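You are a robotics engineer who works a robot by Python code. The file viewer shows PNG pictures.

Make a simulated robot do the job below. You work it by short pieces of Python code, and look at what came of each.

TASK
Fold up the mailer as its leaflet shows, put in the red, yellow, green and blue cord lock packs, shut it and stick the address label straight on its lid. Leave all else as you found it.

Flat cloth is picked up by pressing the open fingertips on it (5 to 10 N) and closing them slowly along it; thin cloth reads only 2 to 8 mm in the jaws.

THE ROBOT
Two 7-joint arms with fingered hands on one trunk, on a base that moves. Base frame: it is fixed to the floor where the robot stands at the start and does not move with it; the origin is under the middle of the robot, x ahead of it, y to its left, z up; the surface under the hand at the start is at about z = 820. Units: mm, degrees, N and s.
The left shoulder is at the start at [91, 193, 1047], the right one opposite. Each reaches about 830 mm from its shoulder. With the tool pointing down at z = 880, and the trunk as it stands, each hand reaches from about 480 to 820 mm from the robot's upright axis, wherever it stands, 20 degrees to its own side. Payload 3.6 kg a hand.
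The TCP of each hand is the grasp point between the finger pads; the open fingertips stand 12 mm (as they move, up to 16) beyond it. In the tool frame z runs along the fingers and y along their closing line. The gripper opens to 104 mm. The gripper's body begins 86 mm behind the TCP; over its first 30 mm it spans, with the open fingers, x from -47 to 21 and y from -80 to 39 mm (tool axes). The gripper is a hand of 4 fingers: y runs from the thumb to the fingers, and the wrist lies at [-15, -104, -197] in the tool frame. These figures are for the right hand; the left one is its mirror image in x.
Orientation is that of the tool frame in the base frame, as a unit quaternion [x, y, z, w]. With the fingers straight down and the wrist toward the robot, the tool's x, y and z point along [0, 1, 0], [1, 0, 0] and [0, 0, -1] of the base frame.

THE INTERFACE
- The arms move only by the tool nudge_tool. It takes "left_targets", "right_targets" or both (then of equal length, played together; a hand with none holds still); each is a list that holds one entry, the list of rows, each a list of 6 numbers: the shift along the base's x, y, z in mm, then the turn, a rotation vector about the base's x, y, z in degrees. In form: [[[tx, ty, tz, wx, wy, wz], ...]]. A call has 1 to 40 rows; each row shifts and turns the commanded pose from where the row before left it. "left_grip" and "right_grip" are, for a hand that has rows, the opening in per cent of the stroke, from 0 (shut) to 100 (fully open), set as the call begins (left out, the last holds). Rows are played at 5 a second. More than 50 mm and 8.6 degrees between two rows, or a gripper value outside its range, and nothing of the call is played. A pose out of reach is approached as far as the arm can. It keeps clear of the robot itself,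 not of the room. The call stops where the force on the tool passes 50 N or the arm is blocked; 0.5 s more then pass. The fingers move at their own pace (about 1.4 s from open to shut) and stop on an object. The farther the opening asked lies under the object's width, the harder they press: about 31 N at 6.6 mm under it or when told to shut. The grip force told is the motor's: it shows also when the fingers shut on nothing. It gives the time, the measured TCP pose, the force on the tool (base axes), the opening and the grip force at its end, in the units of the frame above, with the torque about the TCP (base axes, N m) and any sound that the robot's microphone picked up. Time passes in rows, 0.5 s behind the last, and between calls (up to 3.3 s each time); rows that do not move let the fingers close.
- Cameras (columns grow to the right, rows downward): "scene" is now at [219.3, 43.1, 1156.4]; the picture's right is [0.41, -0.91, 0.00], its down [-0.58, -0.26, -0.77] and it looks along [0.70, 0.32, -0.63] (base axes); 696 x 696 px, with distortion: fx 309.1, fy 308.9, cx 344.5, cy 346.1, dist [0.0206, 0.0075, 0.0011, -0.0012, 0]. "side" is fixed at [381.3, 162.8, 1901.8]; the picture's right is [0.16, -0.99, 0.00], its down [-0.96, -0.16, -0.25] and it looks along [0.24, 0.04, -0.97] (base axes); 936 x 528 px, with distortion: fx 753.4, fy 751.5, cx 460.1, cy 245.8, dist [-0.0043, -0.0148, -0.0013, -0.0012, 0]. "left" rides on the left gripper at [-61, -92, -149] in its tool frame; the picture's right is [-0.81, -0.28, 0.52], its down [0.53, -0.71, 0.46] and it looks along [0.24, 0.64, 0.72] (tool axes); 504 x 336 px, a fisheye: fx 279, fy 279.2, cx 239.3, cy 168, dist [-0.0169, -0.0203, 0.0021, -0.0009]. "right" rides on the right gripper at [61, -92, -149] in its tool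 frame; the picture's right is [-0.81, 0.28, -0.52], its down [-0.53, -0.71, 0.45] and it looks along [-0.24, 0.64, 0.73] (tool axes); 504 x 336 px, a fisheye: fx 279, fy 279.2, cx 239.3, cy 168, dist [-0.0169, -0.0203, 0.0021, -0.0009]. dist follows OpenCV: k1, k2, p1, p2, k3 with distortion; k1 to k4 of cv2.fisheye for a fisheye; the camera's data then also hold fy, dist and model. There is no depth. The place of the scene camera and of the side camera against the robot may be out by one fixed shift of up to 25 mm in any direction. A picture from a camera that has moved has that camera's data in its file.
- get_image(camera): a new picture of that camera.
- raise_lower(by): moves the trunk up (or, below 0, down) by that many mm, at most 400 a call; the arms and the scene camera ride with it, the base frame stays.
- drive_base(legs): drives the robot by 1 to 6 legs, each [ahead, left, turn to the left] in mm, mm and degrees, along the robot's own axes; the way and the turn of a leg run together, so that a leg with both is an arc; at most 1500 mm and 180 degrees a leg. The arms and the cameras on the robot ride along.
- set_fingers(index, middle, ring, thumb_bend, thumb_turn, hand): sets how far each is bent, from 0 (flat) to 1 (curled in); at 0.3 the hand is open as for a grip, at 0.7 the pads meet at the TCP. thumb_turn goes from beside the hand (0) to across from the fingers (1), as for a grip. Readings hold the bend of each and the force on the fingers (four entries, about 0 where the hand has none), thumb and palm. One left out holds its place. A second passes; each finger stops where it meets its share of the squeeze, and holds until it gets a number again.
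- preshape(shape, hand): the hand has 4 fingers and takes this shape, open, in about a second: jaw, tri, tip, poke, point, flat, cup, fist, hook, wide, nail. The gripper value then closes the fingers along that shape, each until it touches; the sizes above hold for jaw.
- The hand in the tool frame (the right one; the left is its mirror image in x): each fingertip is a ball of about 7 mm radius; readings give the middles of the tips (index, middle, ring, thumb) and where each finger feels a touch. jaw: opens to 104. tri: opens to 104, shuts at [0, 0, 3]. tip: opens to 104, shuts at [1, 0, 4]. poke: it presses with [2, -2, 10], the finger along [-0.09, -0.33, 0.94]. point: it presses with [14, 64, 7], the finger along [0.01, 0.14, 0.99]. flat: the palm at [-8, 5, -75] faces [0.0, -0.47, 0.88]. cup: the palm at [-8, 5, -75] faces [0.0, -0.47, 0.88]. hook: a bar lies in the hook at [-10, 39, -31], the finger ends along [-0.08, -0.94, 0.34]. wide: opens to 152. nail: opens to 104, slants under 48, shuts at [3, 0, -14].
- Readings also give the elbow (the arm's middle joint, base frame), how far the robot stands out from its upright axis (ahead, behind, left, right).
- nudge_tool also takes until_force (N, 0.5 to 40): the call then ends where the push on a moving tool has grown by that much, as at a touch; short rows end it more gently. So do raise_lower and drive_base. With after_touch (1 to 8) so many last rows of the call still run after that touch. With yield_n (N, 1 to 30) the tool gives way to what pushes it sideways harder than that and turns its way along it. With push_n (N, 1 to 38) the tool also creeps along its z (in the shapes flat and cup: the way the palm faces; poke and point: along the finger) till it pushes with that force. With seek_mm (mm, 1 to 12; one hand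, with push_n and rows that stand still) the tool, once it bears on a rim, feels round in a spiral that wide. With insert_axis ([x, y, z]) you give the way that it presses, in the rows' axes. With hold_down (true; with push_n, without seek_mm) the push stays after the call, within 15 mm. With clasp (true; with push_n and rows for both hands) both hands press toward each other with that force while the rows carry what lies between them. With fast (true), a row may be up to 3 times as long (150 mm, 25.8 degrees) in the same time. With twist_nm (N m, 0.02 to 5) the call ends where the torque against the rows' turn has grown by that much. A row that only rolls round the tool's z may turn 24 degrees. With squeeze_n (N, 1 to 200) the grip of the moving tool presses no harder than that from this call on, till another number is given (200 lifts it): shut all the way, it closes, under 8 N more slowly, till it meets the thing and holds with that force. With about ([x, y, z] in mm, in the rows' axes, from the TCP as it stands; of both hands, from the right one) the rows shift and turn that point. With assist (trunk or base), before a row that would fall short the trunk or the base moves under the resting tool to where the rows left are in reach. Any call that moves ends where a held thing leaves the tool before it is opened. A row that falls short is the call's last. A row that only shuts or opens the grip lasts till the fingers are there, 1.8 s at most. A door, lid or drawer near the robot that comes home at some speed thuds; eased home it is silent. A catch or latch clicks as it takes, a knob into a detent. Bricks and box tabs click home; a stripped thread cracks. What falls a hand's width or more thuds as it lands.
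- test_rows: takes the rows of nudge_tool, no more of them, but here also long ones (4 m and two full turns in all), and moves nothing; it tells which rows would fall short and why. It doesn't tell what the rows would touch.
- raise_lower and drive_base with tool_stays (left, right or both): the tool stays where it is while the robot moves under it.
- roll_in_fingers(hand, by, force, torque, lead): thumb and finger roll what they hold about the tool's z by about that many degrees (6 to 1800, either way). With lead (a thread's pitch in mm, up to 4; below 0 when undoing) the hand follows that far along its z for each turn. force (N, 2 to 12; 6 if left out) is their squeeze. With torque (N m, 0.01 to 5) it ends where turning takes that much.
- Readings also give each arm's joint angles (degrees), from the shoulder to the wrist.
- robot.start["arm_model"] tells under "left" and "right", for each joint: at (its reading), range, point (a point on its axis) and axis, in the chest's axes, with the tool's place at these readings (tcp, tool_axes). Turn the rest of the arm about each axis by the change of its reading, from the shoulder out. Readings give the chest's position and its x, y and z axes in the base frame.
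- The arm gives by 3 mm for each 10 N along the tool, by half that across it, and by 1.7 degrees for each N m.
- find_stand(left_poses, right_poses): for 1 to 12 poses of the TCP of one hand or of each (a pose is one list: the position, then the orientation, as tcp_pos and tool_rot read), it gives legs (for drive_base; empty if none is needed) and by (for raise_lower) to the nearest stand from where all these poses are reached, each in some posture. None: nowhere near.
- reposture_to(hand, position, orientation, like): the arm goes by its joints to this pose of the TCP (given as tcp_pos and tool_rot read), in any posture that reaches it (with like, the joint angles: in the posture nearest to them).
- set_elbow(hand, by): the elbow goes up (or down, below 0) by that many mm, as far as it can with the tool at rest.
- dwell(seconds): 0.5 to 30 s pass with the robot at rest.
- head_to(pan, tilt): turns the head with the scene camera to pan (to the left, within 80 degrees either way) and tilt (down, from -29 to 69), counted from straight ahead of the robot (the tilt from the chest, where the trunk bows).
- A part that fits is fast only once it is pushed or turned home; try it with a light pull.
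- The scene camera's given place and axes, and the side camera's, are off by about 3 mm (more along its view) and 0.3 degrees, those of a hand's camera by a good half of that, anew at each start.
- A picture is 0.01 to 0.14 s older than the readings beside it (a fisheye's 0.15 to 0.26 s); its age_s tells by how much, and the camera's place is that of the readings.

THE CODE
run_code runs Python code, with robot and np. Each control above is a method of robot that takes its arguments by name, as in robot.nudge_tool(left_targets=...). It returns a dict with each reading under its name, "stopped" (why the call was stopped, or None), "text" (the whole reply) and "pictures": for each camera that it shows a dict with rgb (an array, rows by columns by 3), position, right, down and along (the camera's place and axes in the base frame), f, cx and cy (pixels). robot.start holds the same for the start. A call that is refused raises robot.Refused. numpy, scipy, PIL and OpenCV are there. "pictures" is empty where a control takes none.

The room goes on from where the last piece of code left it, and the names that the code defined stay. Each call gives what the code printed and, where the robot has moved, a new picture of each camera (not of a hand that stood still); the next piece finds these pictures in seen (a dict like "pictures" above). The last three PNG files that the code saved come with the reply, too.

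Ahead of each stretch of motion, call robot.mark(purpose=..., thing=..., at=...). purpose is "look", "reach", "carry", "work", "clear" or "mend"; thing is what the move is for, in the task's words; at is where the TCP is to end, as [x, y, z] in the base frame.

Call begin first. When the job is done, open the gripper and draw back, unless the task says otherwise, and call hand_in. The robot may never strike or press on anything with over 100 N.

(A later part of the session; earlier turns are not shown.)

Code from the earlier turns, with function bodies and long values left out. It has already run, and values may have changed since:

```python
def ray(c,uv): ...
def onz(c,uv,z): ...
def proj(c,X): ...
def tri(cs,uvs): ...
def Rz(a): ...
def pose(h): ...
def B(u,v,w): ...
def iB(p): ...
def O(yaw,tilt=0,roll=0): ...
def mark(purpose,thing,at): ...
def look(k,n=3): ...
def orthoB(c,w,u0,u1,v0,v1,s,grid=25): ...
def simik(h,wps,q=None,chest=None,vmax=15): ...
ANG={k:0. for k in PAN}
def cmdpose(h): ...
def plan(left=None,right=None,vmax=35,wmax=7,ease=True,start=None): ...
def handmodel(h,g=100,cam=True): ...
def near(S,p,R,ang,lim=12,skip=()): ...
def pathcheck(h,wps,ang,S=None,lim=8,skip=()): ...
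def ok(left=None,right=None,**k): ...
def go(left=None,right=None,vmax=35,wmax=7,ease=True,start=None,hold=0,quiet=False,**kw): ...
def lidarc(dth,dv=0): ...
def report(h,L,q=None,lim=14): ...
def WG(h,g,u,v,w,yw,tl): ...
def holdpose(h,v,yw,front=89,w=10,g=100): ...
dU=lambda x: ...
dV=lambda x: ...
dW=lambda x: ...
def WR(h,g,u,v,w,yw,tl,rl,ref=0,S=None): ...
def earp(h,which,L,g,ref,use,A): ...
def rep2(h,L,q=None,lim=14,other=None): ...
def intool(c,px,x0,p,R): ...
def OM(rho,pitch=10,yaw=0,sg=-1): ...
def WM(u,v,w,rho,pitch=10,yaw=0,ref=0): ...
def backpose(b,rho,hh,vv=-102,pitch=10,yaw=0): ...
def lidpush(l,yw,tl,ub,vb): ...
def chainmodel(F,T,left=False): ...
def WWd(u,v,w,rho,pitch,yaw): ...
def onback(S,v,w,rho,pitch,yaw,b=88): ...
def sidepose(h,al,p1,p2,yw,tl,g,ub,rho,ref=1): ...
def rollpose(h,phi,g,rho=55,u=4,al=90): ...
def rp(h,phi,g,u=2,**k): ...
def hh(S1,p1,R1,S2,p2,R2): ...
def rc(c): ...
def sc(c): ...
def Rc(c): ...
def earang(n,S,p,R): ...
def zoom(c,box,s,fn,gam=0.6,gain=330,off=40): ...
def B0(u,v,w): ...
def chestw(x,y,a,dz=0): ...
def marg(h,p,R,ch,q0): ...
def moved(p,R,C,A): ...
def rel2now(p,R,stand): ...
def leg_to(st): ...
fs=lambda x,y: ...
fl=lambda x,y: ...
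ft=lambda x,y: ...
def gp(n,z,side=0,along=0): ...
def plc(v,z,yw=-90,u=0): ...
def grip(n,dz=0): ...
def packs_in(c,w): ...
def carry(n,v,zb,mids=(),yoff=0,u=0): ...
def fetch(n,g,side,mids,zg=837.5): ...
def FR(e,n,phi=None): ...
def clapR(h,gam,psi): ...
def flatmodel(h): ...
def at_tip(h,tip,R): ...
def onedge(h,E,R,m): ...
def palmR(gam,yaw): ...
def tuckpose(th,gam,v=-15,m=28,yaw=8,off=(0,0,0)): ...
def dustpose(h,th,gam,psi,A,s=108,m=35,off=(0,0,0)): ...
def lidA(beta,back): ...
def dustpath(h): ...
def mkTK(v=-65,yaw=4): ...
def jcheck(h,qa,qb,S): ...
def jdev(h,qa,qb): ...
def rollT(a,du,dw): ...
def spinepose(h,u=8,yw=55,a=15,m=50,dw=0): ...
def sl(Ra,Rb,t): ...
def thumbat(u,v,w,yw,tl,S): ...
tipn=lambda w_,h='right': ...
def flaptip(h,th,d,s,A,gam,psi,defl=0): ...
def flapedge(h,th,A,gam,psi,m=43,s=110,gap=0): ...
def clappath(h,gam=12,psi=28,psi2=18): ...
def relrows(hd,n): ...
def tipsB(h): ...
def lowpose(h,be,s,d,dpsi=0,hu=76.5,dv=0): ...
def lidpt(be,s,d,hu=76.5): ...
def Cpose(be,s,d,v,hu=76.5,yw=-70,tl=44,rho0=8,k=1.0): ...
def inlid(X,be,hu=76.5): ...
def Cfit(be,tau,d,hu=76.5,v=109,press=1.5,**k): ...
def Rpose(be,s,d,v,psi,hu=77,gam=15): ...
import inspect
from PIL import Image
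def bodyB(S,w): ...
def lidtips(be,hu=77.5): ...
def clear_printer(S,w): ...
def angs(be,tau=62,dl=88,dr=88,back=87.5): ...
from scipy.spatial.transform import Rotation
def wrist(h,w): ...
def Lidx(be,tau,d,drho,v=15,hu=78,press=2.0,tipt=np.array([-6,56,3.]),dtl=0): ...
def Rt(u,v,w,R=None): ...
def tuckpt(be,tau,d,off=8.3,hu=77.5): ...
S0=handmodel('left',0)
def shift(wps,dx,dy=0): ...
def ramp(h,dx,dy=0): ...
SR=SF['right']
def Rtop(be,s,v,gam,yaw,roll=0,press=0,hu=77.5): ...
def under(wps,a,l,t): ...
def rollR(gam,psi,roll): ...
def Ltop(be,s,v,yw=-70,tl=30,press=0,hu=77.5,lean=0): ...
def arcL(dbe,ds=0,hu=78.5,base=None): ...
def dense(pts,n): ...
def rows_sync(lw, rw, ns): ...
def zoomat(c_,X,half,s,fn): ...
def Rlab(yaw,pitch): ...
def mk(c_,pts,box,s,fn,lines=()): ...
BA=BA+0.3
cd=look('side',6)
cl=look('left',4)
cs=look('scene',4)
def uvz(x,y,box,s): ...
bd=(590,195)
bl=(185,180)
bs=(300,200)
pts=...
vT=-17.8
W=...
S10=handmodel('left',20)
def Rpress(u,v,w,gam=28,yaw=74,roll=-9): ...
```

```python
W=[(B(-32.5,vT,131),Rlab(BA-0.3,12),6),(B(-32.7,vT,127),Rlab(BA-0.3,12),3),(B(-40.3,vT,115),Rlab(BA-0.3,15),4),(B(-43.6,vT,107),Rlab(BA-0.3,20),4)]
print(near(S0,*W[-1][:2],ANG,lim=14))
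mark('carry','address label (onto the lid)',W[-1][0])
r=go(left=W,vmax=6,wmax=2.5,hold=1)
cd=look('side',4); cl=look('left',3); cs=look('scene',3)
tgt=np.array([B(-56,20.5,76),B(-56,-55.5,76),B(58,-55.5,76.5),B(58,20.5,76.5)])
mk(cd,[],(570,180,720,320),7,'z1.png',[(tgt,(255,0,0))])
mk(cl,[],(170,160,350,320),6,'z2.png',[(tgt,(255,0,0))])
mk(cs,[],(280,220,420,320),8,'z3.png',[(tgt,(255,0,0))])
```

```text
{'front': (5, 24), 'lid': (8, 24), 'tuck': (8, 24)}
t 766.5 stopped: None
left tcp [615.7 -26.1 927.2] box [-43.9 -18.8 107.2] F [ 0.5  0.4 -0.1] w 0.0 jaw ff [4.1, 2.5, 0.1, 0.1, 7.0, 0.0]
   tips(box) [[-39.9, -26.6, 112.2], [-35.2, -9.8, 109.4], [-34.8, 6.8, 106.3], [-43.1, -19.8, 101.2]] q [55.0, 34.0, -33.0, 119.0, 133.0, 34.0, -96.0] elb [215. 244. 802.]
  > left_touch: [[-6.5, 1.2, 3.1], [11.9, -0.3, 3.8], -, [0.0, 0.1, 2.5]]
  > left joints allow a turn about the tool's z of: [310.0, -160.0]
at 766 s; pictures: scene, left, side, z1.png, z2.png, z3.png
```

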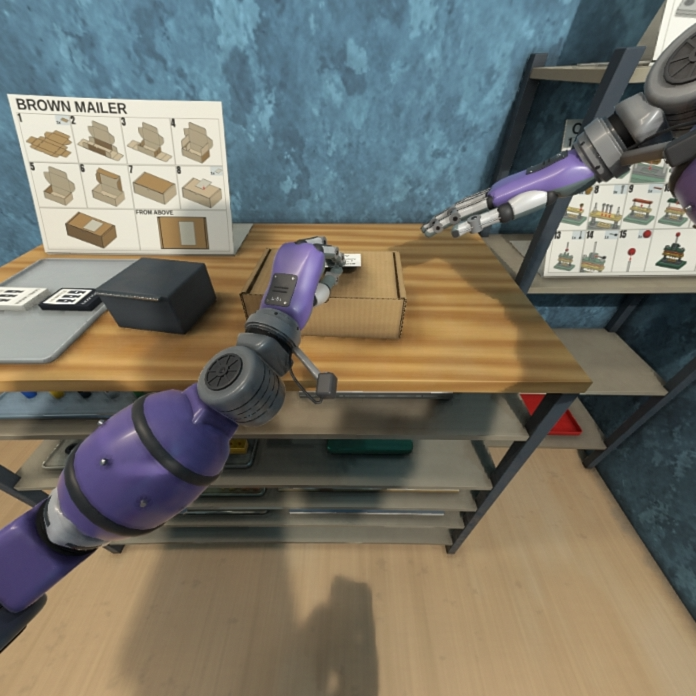

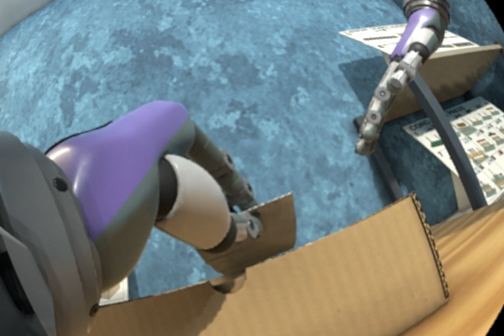

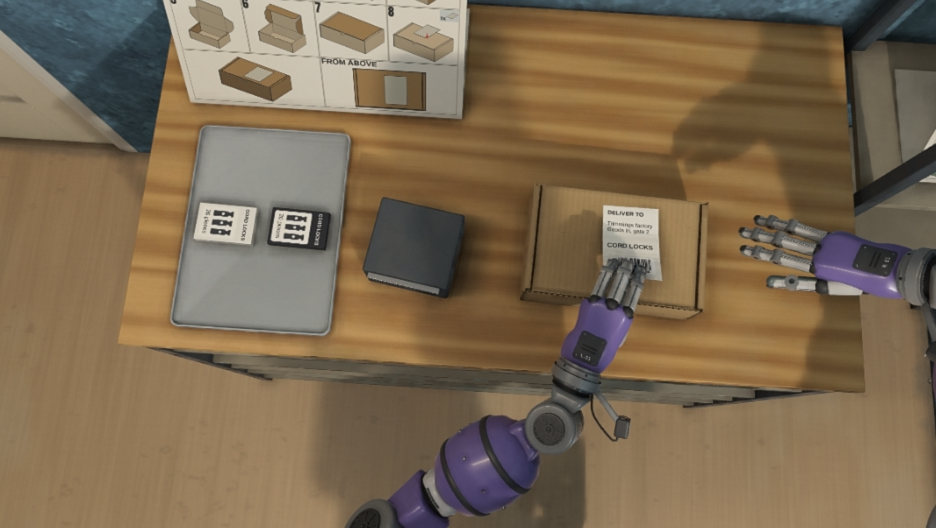

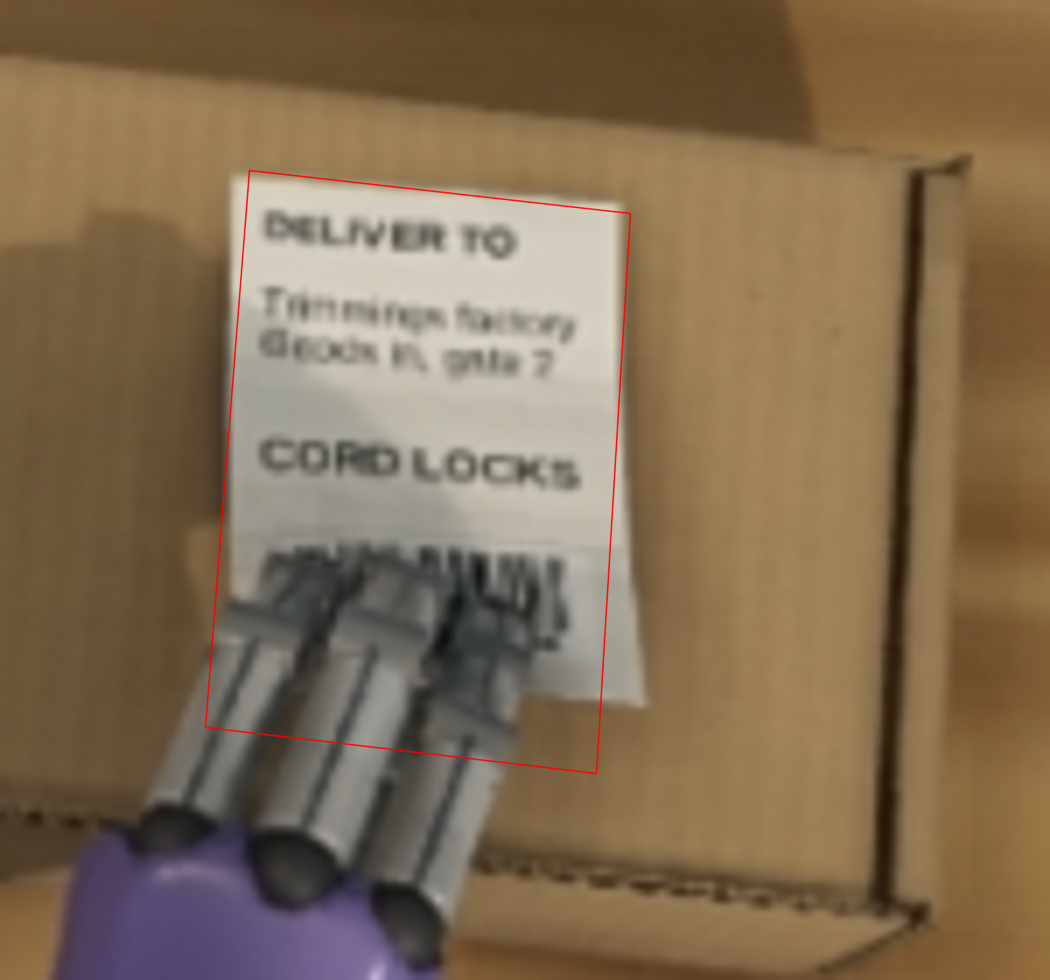

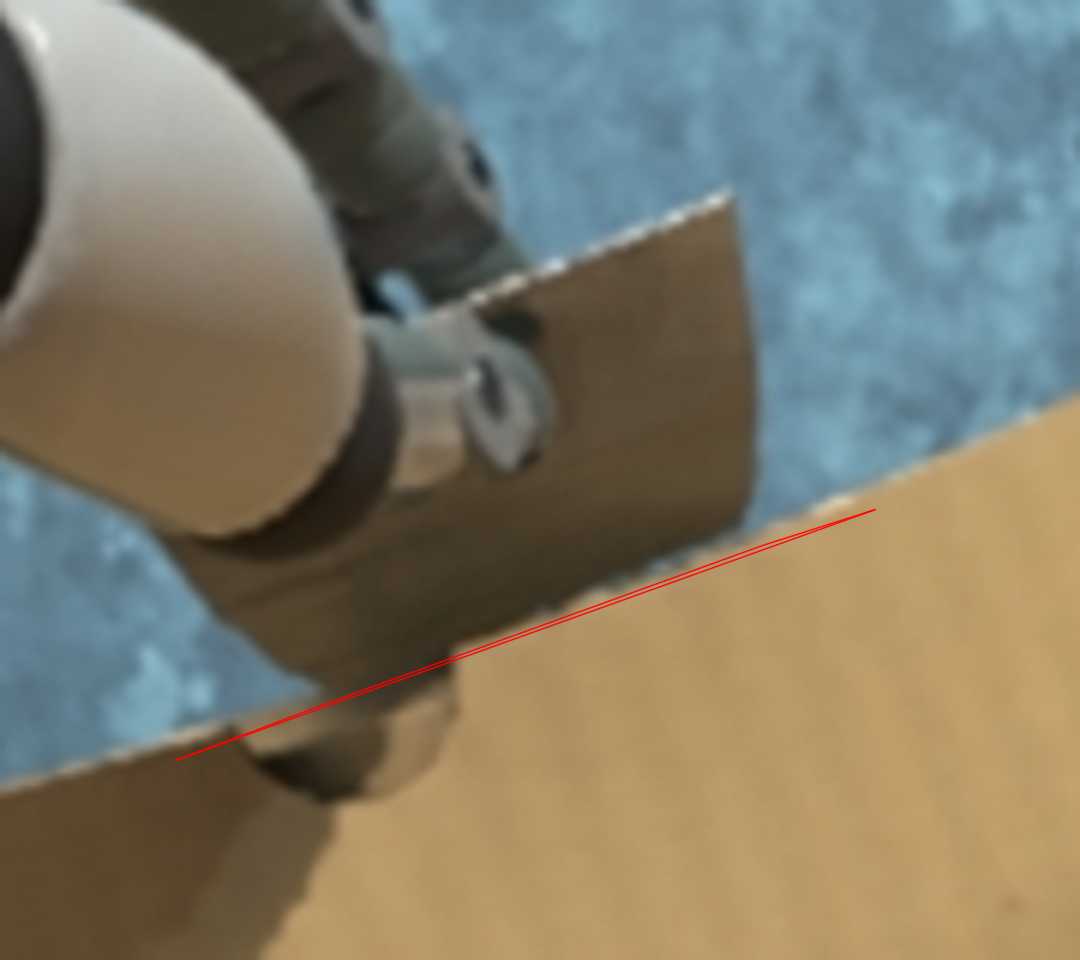

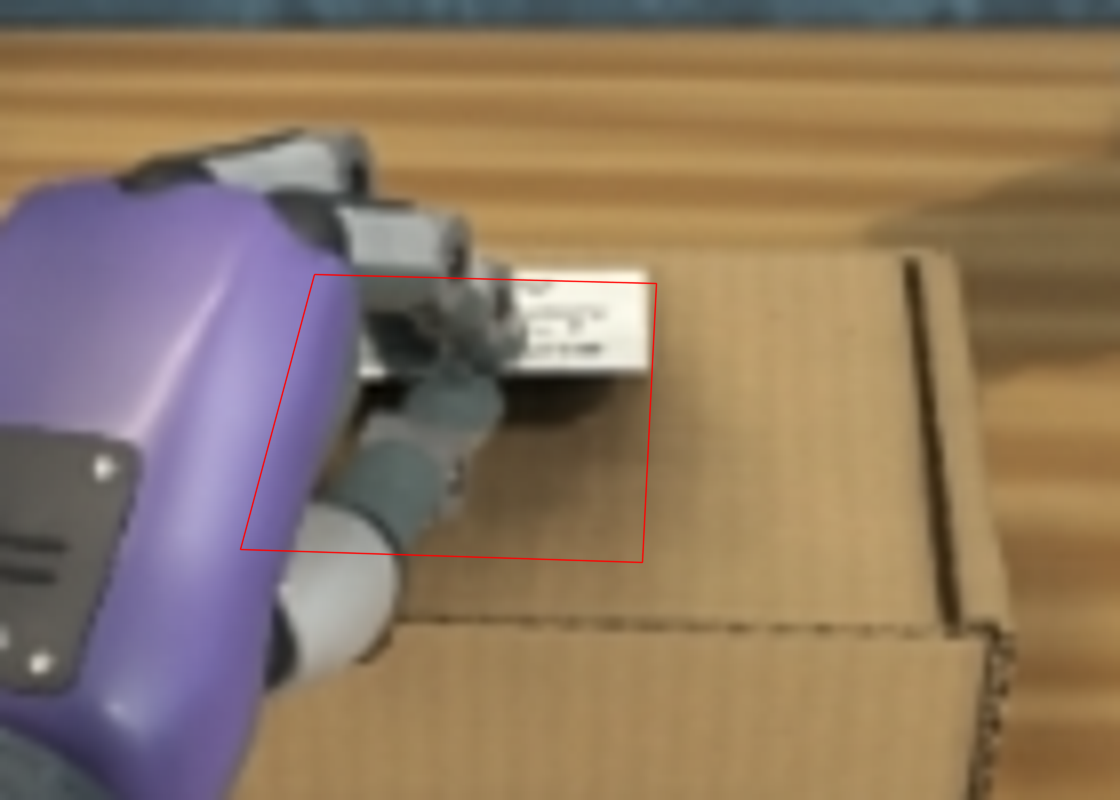

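```python
bd=(570,180);bl=(170,160);bs=(280,220)
def T(lst):
    X=tri([a for a,b in lst],[b for a,b in lst]); return iB(X[0]).round(1),np.round(X[1],1)
print('FR',T([(cd,uvz(623,203,bd,7)),(cs,uvz(648,270,bs,8))]))
print('NR',T([(cd,uvz(647,706,bd,7)),(cs,uvz(646,374,bs,8)),(cl,uvz(733,190,bl,6))]))
for z in (76.5,79):
    print(z,'FL',iB(onz(cd,uvz(231,176,bd,7),820+z)),'FR',iB(onz(cd,uvz(623,203,bd,7),820+z)))
Image.fromarray(orthoB(cd,77,-100,100,-145,145,4,1000).astype(np.uint8)).save('z1.png')
Rm=pose('left')[1]; print(np.degrees(Rotation.from_matrix(Rm@Rlab(BA,20).T).as_rotvec()))
```

```text
FR (array([ 59.3, -53.5,  78.9]), array([0.1, 0.1]))
NR (array([-50.9, -55.1, 113. ]), array([0.6, 1. , 0.7]))
76.5 FL [[56.4 23.9 76.5]] FR [[ 60.1 -54.   76.5]]
79 FL [[55.5 24.4 79. ]] FR [[ 59.3 -53.4  79. ]]
[ 0.1  0.4 -0.1]
at 766 s; pictures: z1.png
```

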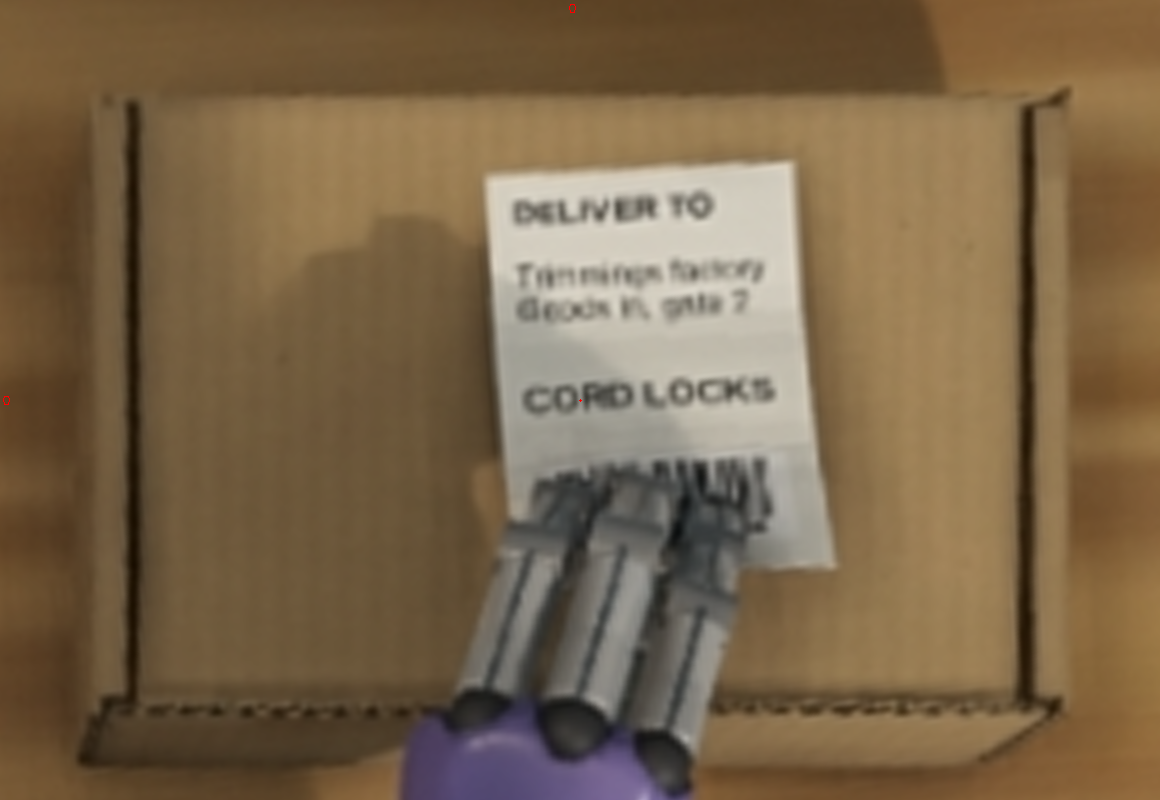

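```python
pL,RL=cmdpose('left')[:2]
wl=[(pL+Rz(BA)@np.array([0,2.0,0]),Rz(-2.0)@RL)]
hv=Rpress(38,-24,104,gam=24,yaw=71,roll=0)
wr=[Rpress(34,-90,128,gam=24,yaw=70,roll=0),hv]
print(simik('right',wr),hh(S10,*wl[0],SR,*Rpress(38,-20,82,gam=24,yaw=71,roll=0)))
pl=plan(right=wr+[Rpress(38,-20,78,gam=24,yaw=71,roll=0)],vmax=22,wmax=5); t=robot.test_rows(**pl); print(t['text'][:200])
mark('reach','address label (to press its far end)',hv[0])
r=go(left=wl,right=wr,vmax=22,wmax=5,hold=1)
cd=look('side',4)
Image.fromarray(orthoB(cd,77,-100,100,-145,145,4,1000).astype(np.uint8)).save('z1.png')
```

```text
(array([117.,  10., -57.,  46.,  92., -77., -47.]), np.float64(0.0), array([ 373., -342., 1020.])) (20, 0, 3)
every row is in reach
right fingertips at the last pose, as now bent (base frame): [[673.0, -26.0, 903.0], [697.0, -22.0, 899.0], [716.0, -38.0, 902.0], [634.0, -57.0, 922.0]]
t 768.5 stopped: None
left tcp [616.  -22.9 928.9] box [-43.5 -15.6 108.9] F [0.2 0.4 0.3] w 0.0 jaw ff [4.2, 2.5, 0.0, 0.1, 7.0, 0.1]
   tips(box) [[-39.7, -23.6, 113.9], [-34.5, -6.9, 111.1], [-33.6, 9.7, 108.0], [-42.7, -16.6, 102.9]] q [55.0, 35.0, -32.0, 118.0, 134.0, 31.0, -95.0] elb [215. 250. 810.]
right tcp [ 656.7 -123.9  896.4] box [  -7.  -118.2   76.4] F [-0.  -0.6  0.1] w 0.0 flat ff [0.0, 0.0, 0.0, 0.0, 0.0, 0.1]
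   tips(box) [[11.1, -25.5, 109.3], [36.2, -22.8, 104.7], [55.5, -39.3, 108.5], [-28.6, -55.4, 127.6]] q [116.0, 9.0, -55.0, 46.0, 90.0, -78.0, -48.0] elb [ 372. -340. 1019.]
  > left_touch: [[-5.8, 1.0, 3.3], [10.7, 0.4, 4.3], -, [0.4, 0.9, 3.4]]
  > left joints allow a turn about the tool's z of: [310.0, -160.0]
  > right joints allow a turn about the tool's z of: [140.0, -10.0]
at 769 s; pictures: scene, right, side, z1.png
```

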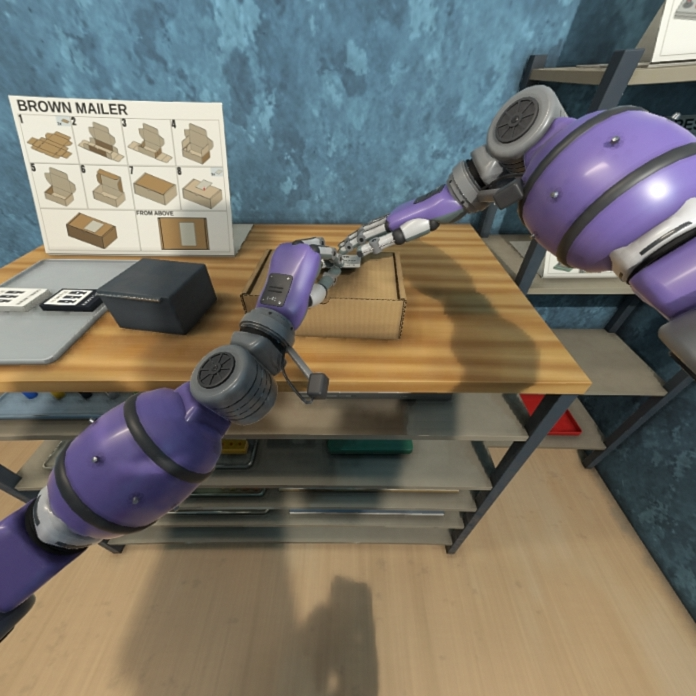

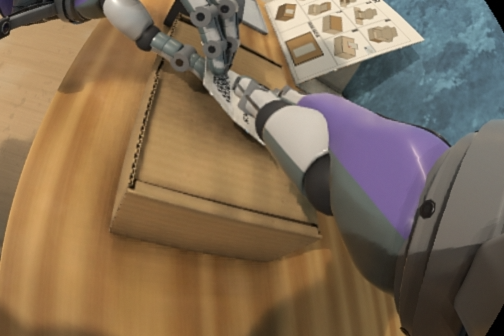

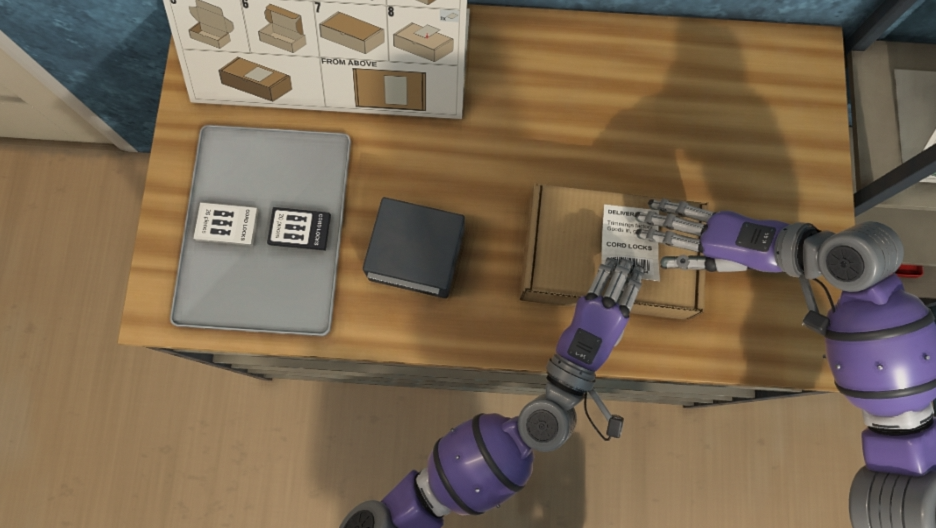

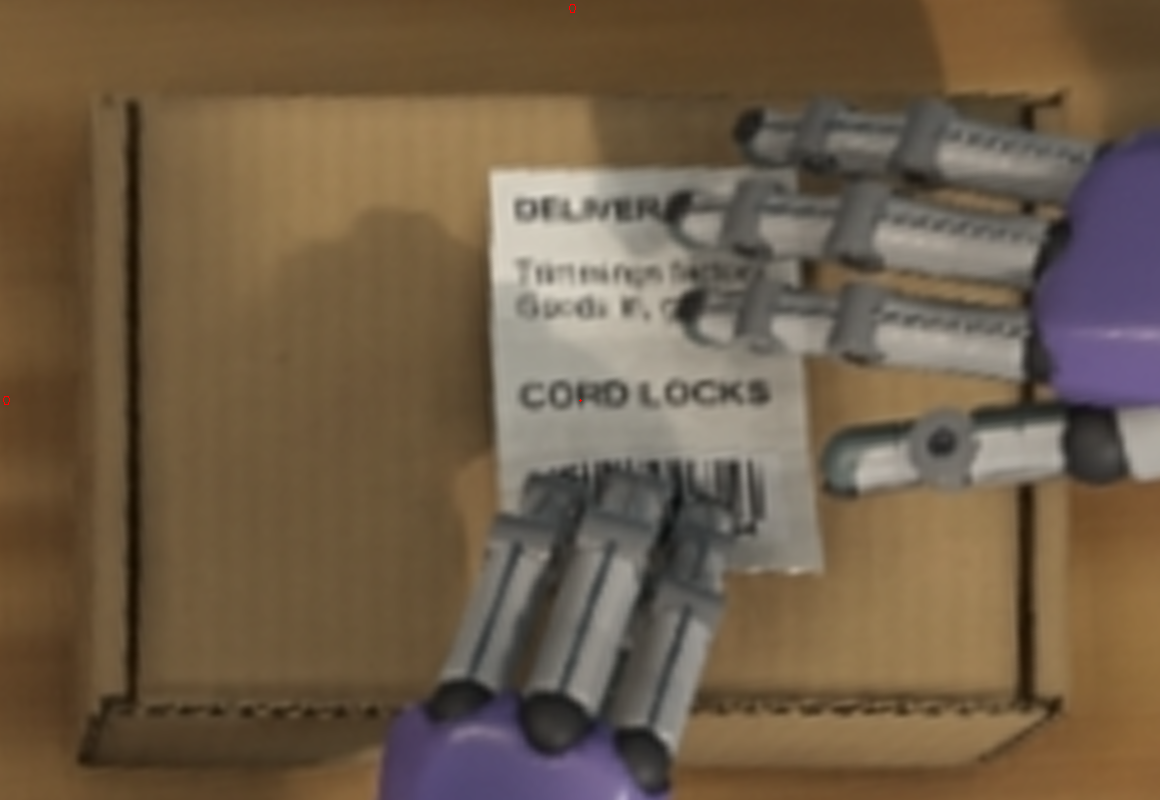

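```python
pL,RL=cmdpose('left')[:2]
wl=[(pL+Rz(BA)@np.array([0,-1.8,-1.2]),RL)]
pr=Rpress(39,-18,77,gam=24,yaw=71,roll=0)
mark('work','address label (press its far end on)',pr[0])
r=go(left=wl,right=[Rpress(39,-19,93,gam=24,yaw=71,roll=0)+(5,),pr+(3,)],vmax=4,hold=3)
cd=look('side',3)
Image.fromarray(orthoB(cd,77,-100,100,-145,145,4,1000).astype(np.uint8)).save('z1.png')
```

```text
t 771.4 stopped: None
left tcp [616.5 -24.6 926. ] box [-43.1 -17.4 106. ] F [2.  2.3 0.4] w 0.0 jaw ff [4.2, 3.3, 0.0, 0.0, 7.1, 0.0]
   tips(box) [[-39.3, -25.3, 111.0], [-32.7, -9.0, 108.6], [-33.1, 7.9, 105.1], [-42.3, -18.3, 100.0]] q [55.0, 35.0, -32.0, 118.0, 133.0, 31.0, -94.0] elb [213. 251. 809.]
right tcp [ 660.7 -117.7  872.3] box [  -2.7 -112.2   52.3] F [-0.8  0.2  3.1] w 96.0 flat ff [0.2, 3.6, 0.0, 0.1, 0.0, 0.1]
   tips(box) [[17.4, -20.6, 86.7], [41.0, -16.0, 83.4], [60.3, -34.3, 85.8], [-24.0, -50.0, 104.4]] q [114.0, 9.0, -55.0, 45.0, 89.0, -75.0, -49.0] elb [ 370. -332. 1006.]
  > left_mean force: [0.48, 2.09, -0.05]
  > left_touch: [[-7.2, 1.5, 3.0], [10.5, -0.1, 4.0], -, [0.7, 0.1, 3.8]]
  > right_mean force: [-0.58, -0.58, 3.5]
  > right_touch: [-, [-10.0, 107.0, -16.2], -, -]
  > left joints allow a turn about the tool's z of: [310.0, -160.0]
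  > right joints allow a turn about the tool's z of: [140.0, -10.0]
at 771 s; pictures: scene, right, side, z1.png
```

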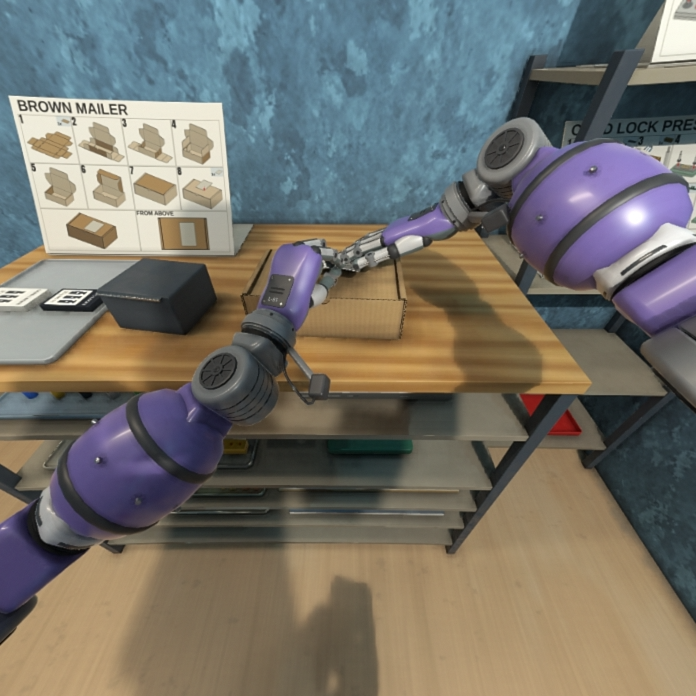

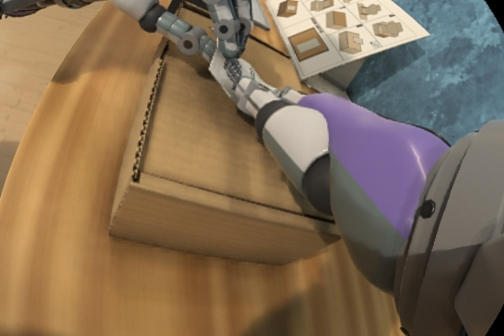

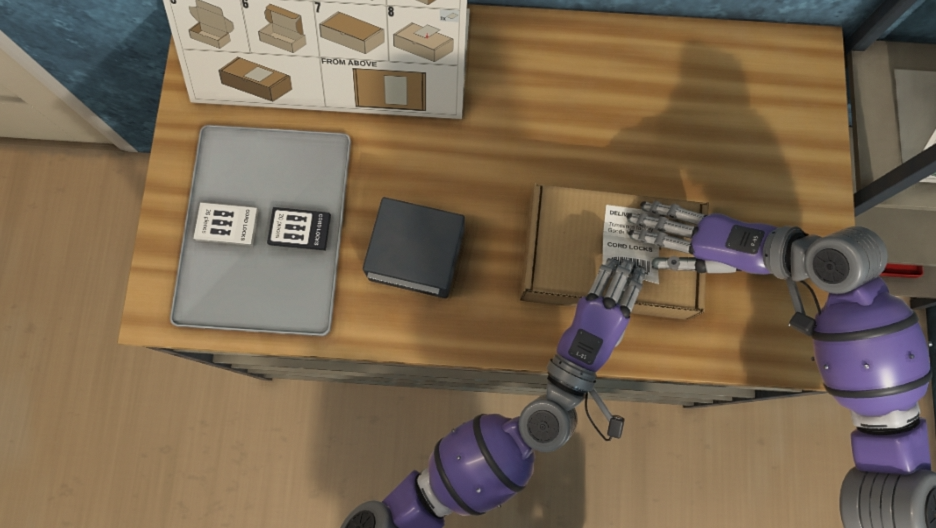

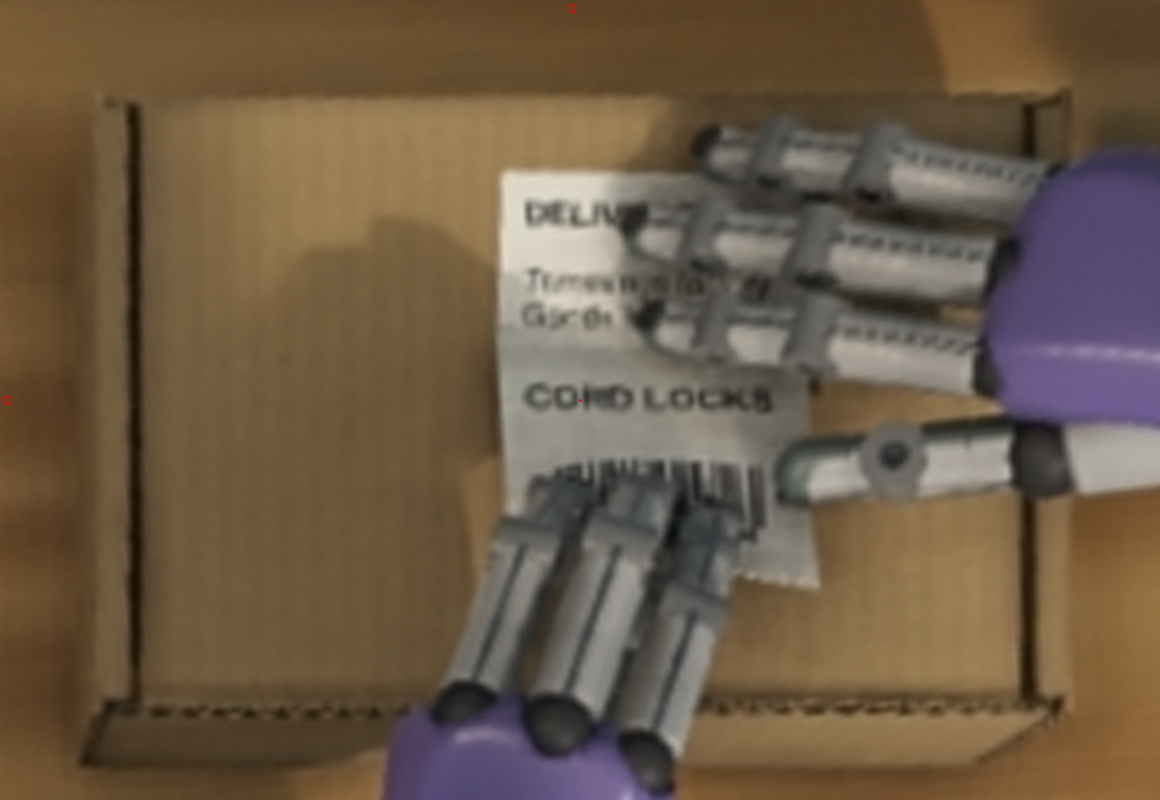

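```python
pL,RL=cmdpose('left')[:2]; pR,RR=cmdpose('right')[:2]
bu=Rz(BA)@np.array([1,0,0.])
S12=handmodel('left',14)
w0=(pL+[0,0,3.0],RL)
w1=(pL-bu*28+[0,0,13],RL); w2=(pL-bu*55+[0,0,26],RL)
print(near(S12,*w0,ANG,lim=14),near(S12,*w1,ANG,lim=14),near(S12,*w2,ANG,lim=14))
mark('clear','address label',w2[0])
r=go(left=[w0],right=[(pR+[0,0,-2.0],RR)],vmax=1.5,left_grip=14,hold=2,quiet=True)
print(r['stopped'],r['left_finger forces'],r['right_finger forces'],r['left_gripper_width'])
r=go(left=[w1+(5,),w2+(12,)],vmax=12,hold=2)
cd=look('side',3)
Image.fromarray(orthoB(cd,77,-100,100,-145,145,4,1000).astype(np.uint8)).save('z1.png')
zoom(look('left',2),(150,130,420,336),4,'z2.png')
```

```text
{'front': (4, 24), 'lid': (6, 23), 'tuck': (8, 24)} {} {}
None [0.0, 0.0, 0.0, 0.1, 0.5, 0.1] [0.0, 5.1, 0.0, 0.0, 0.1, 0.0] 19.0
t 775.9 stopped: None
left tcp [561.9 -25.3 952.4] box [-97.7 -15.8 132.4] F [ 0.1 -0.   0.3] w 15.8 jaw ff [0.1, 0.0, 0.1, 0.0, 0.0, 0.0]
   tips(box) [[-91.5, -23.9, 145.3], [-84.8, -6.9, 144.2], [-82.6, 8.5, 141.5], [-100.5, -16.6, 116.7]] q [52.0, 40.0, -34.0, 132.0, 139.0, 40.0, -100.0] elb [198. 276. 817.]
  > left_mean force: [0.57, -0.42, 0.34]
  > right_mean force: [-0.3, 1.11, 6.15]
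  > right_touch: [-, [-11.0, 106.1, -14.9], -, -]
  > left joints allow a turn about the tool's z of: [310.0, -100.0]
at 776 s; pictures: scene, left, side, z1.png, z2.png
```

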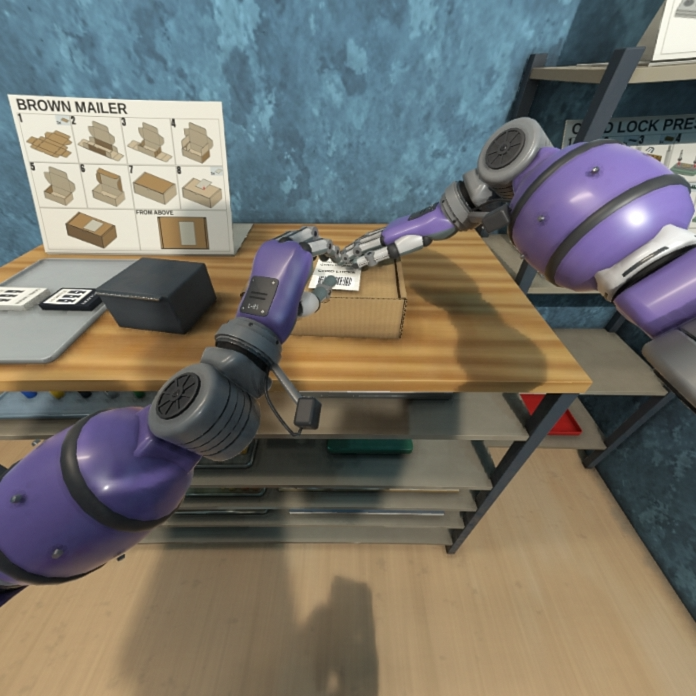

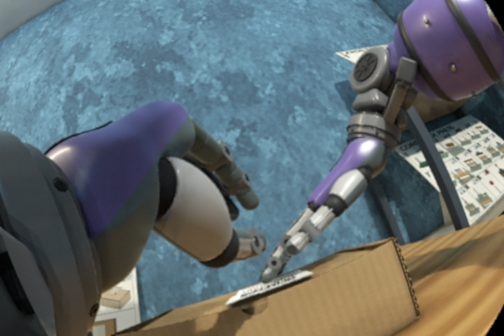

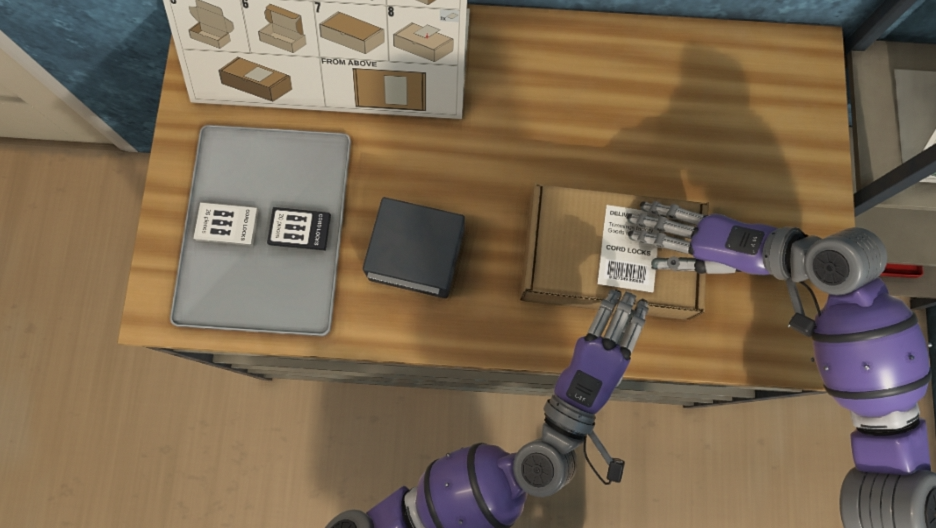

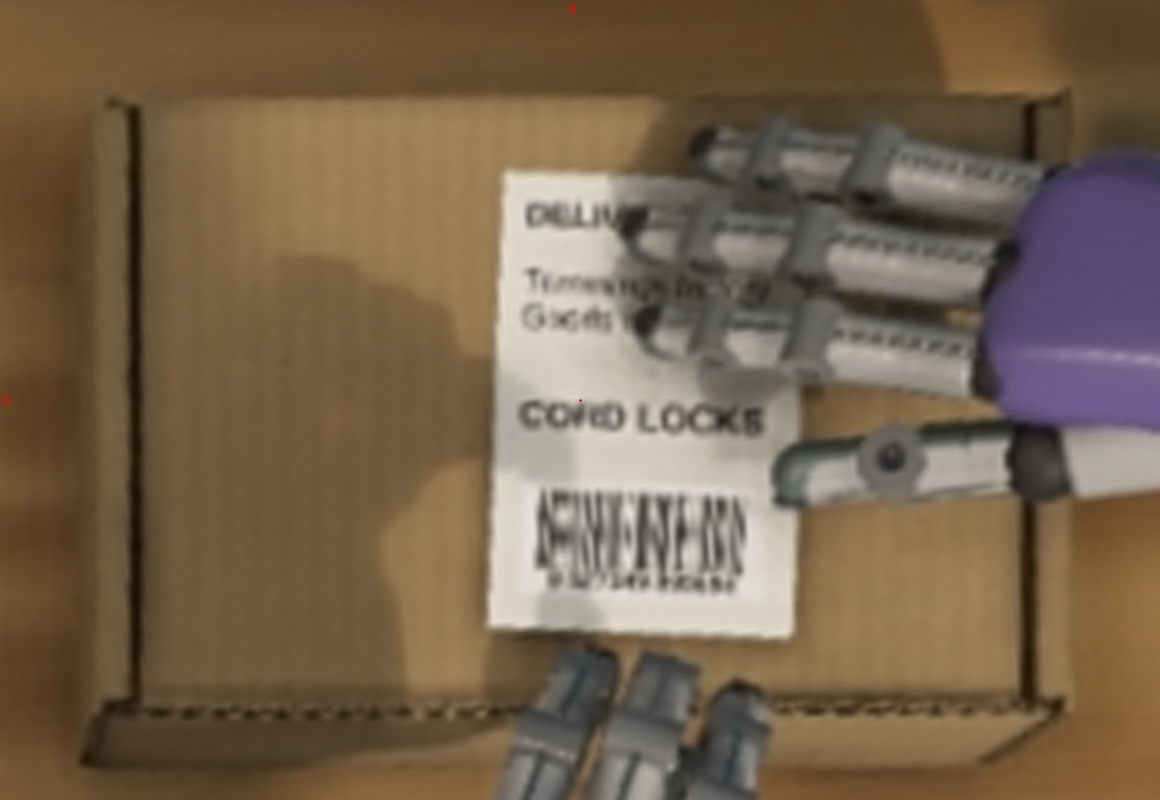

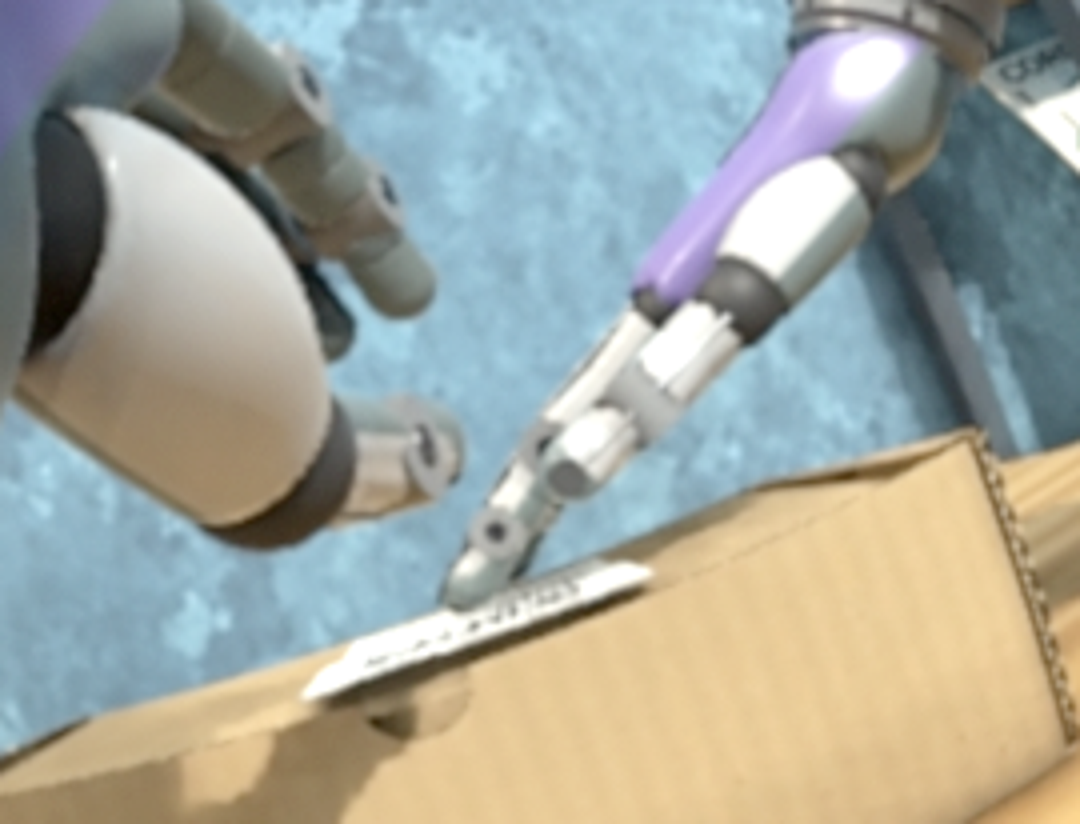

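```python
from scipy.ndimage import map_coordinates, gaussian_filter1d
def samp(c_,U,V,w,ch=2):
    X=np.array([B(u,v,w) for u,v in zip(U.ravel(),V.ravel())]); uv=np.array(proj(c_,X)).reshape(-1,2)
    return map_coordinates(c_['rgb'][:,:,ch].astype(float),[uv[:,1],uv[:,0]],order=3).reshape(U.shape)
def edge(c_,along,a_rng,b_rng,w,kind,ch=2):
    out=[]
    b=np.arange(*b_rng,0.1)
    for a in a_rng:
        A_=np.repeat(np.array([a-1.,a,a+1.])[:,None],len(b),1); B_=np.repeat(b[None],3,0)
        y=(samp(c_,A_,B_,w,ch) if along=='u' else samp(c_,B_,A_,w,ch)).mean(0)
        if kind=='dark': k=np.argmin(gaussian_filter1d(y,4))
        else: k=np.argmax(kind*gaussian_filter1d(y,4,order=1))
        out.append((a,b[k]))
    out=np.array(out); f=np.polyfit(out[:,0],out[:,1],1); res=out[:,1]-np.polyval(f,out[:,0])
    ang=np.degrees(np.arctan(f[0]))*(1 if along=='u' else -1)
    return round(float(ang),2),round(float(np.polyval(f,out[:,0].mean())),1),round(float(res.std()),2)
cd=look('side',8)
print('left gap',edge(cd,'u',np.arange(-60,65,5),(106,118),77,'dark',0))
print('back edge',edge(cd,'v',np.arange(-90,-30,4)+100,(70,82),77,-1,0))
print('label left, far part',edge(cd,'u',np.arange(15,54,3),(14,28),77,-1))
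print('label left, near part',edge(cd,'u',np.arange(-52,10,3),(14,28),77,-1))
print('label near',edge(cd,'v',np.arange(-48,19,3),(-63,-52),77,1))
print('label far',edge(cd,'v',np.arange(-25,16,2),(52,62),77,-1))
zoom(look('left',4),(215,255,330,320),9,'z2.png')
zoom(look('right',4),(130,10,330,200),5,'z3.png')
```

```text
left gap (0.17, 111.2, 0.08)
back edge (0.55, 75.5, 0.16)
label left, far part (-2.69, 20.1, 0.18)
label left, near part (-1.7, 22.0, 0.13)
label near (-2.01, -58.1, 0.15)
label far (-2.06, 56.4, 0.17)
at 776 s; pictures: z2.png, z3.png
```

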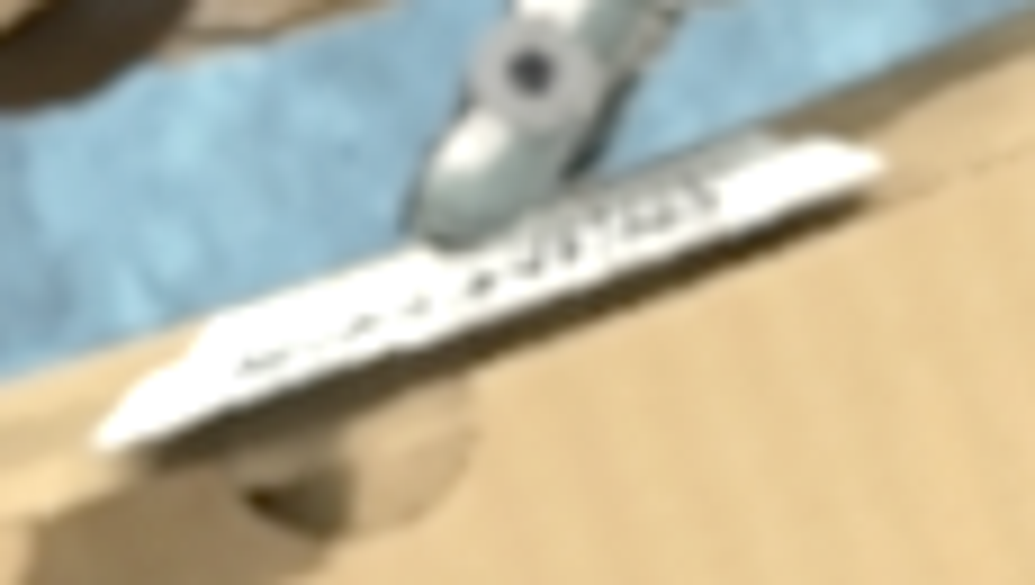

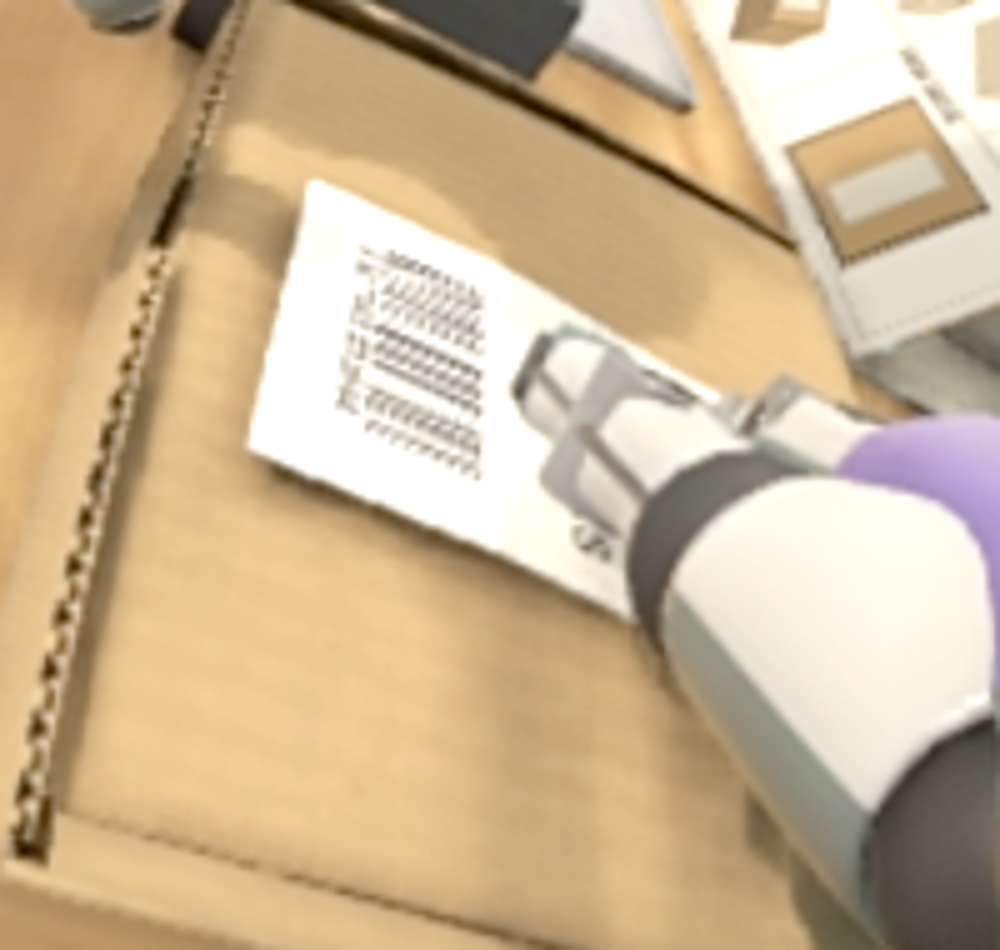

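```python
pL,RL=cmdpose('left')[:2]
Rpin=O(-28,44)
X=S0[:4,:3]@Rpin.T; k=np.argmin(X[:,2]); print(k,X.round(1))
def pinp(w): return (B(-30,72,w)-X[k],Rpin)
wl=[(B(-78,35,140),sl(RL,Rpin,0.55)),(pinp(100)[0]+[-6,-6,0],Rpin),pinp(90)+(6,)]
print(simik('left',[w[:2] for w in wl]+[pinp(80)]),near(S0[4:],*pinp(82),ANG,lim=8))
print(pathcheck('left',[w[:2] for w in wl],ANG,S12,lim=6))
for u_,v_ in [(-26,-17),(-26,11),(48,11),(48,-44),(-26,-44)]:
    pz=Rpress(u_,v_,80,gam=16,yaw=71,roll=0)
    print(u_,v_,simik('right',[pz])[:2],hh(S0,*pinp(82),SR,*pz),near(SR[3:],*pz,ANG,lim=6))
pl=plan(left=wl+[pinp(78)],vmax=20,wmax=5); t=robot.test_rows(**pl); print(t['text'][:100])
```

```text
3 [[ 4.4 -8.8  2. ]
 [11.8  6.5  2. ]
 [16.9 21.8  5.6]
 [-3.3  1.6 -7.7]]
(array([ 138.,   68., -119.,  116.,  161.,   26.,  -69.]), np.float64(15.2), array([ 250.,  364., 1065.])) {'lid': (0, 18)}
left near: {'lid': (1, 3, 0.91)}
{'lid': (1, 3, 0.91)}
-26 -17 (array([102.,  23., -53.,  78.,  90., -68., -35.]), np.float64(0.0)) (65, 0, 1) {'lid': (-1, 7)}
-26 11 (array([103.,  20., -55.,  77.,  88., -67., -33.]), np.float64(0.0)) (38, 0, 1) {'lid': (-1, 7)}
48 11 (array([111.,   6., -52.,  44.,  91., -70., -52.]), np.float64(0.0)) (56, 0, 0) {'lid': (-1, 7)}
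48 -44 (array([110.,  12., -50.,  44.,  93., -73., -56.]), np.float64(0.0)) (103, 0, 0) {'lid': (-1, 7)}
-26 -44 (array([101.,  26., -52.,  78.,  92., -69., -38.]), np.float64(0.0)) (92, 0, 1) {'lid': (-1, 7)}
every row is in reach
left fingertips at the last pose, as now bent (base frame): [[638.0, 51.0, 913
at 776 s; pictures: scene, side
```

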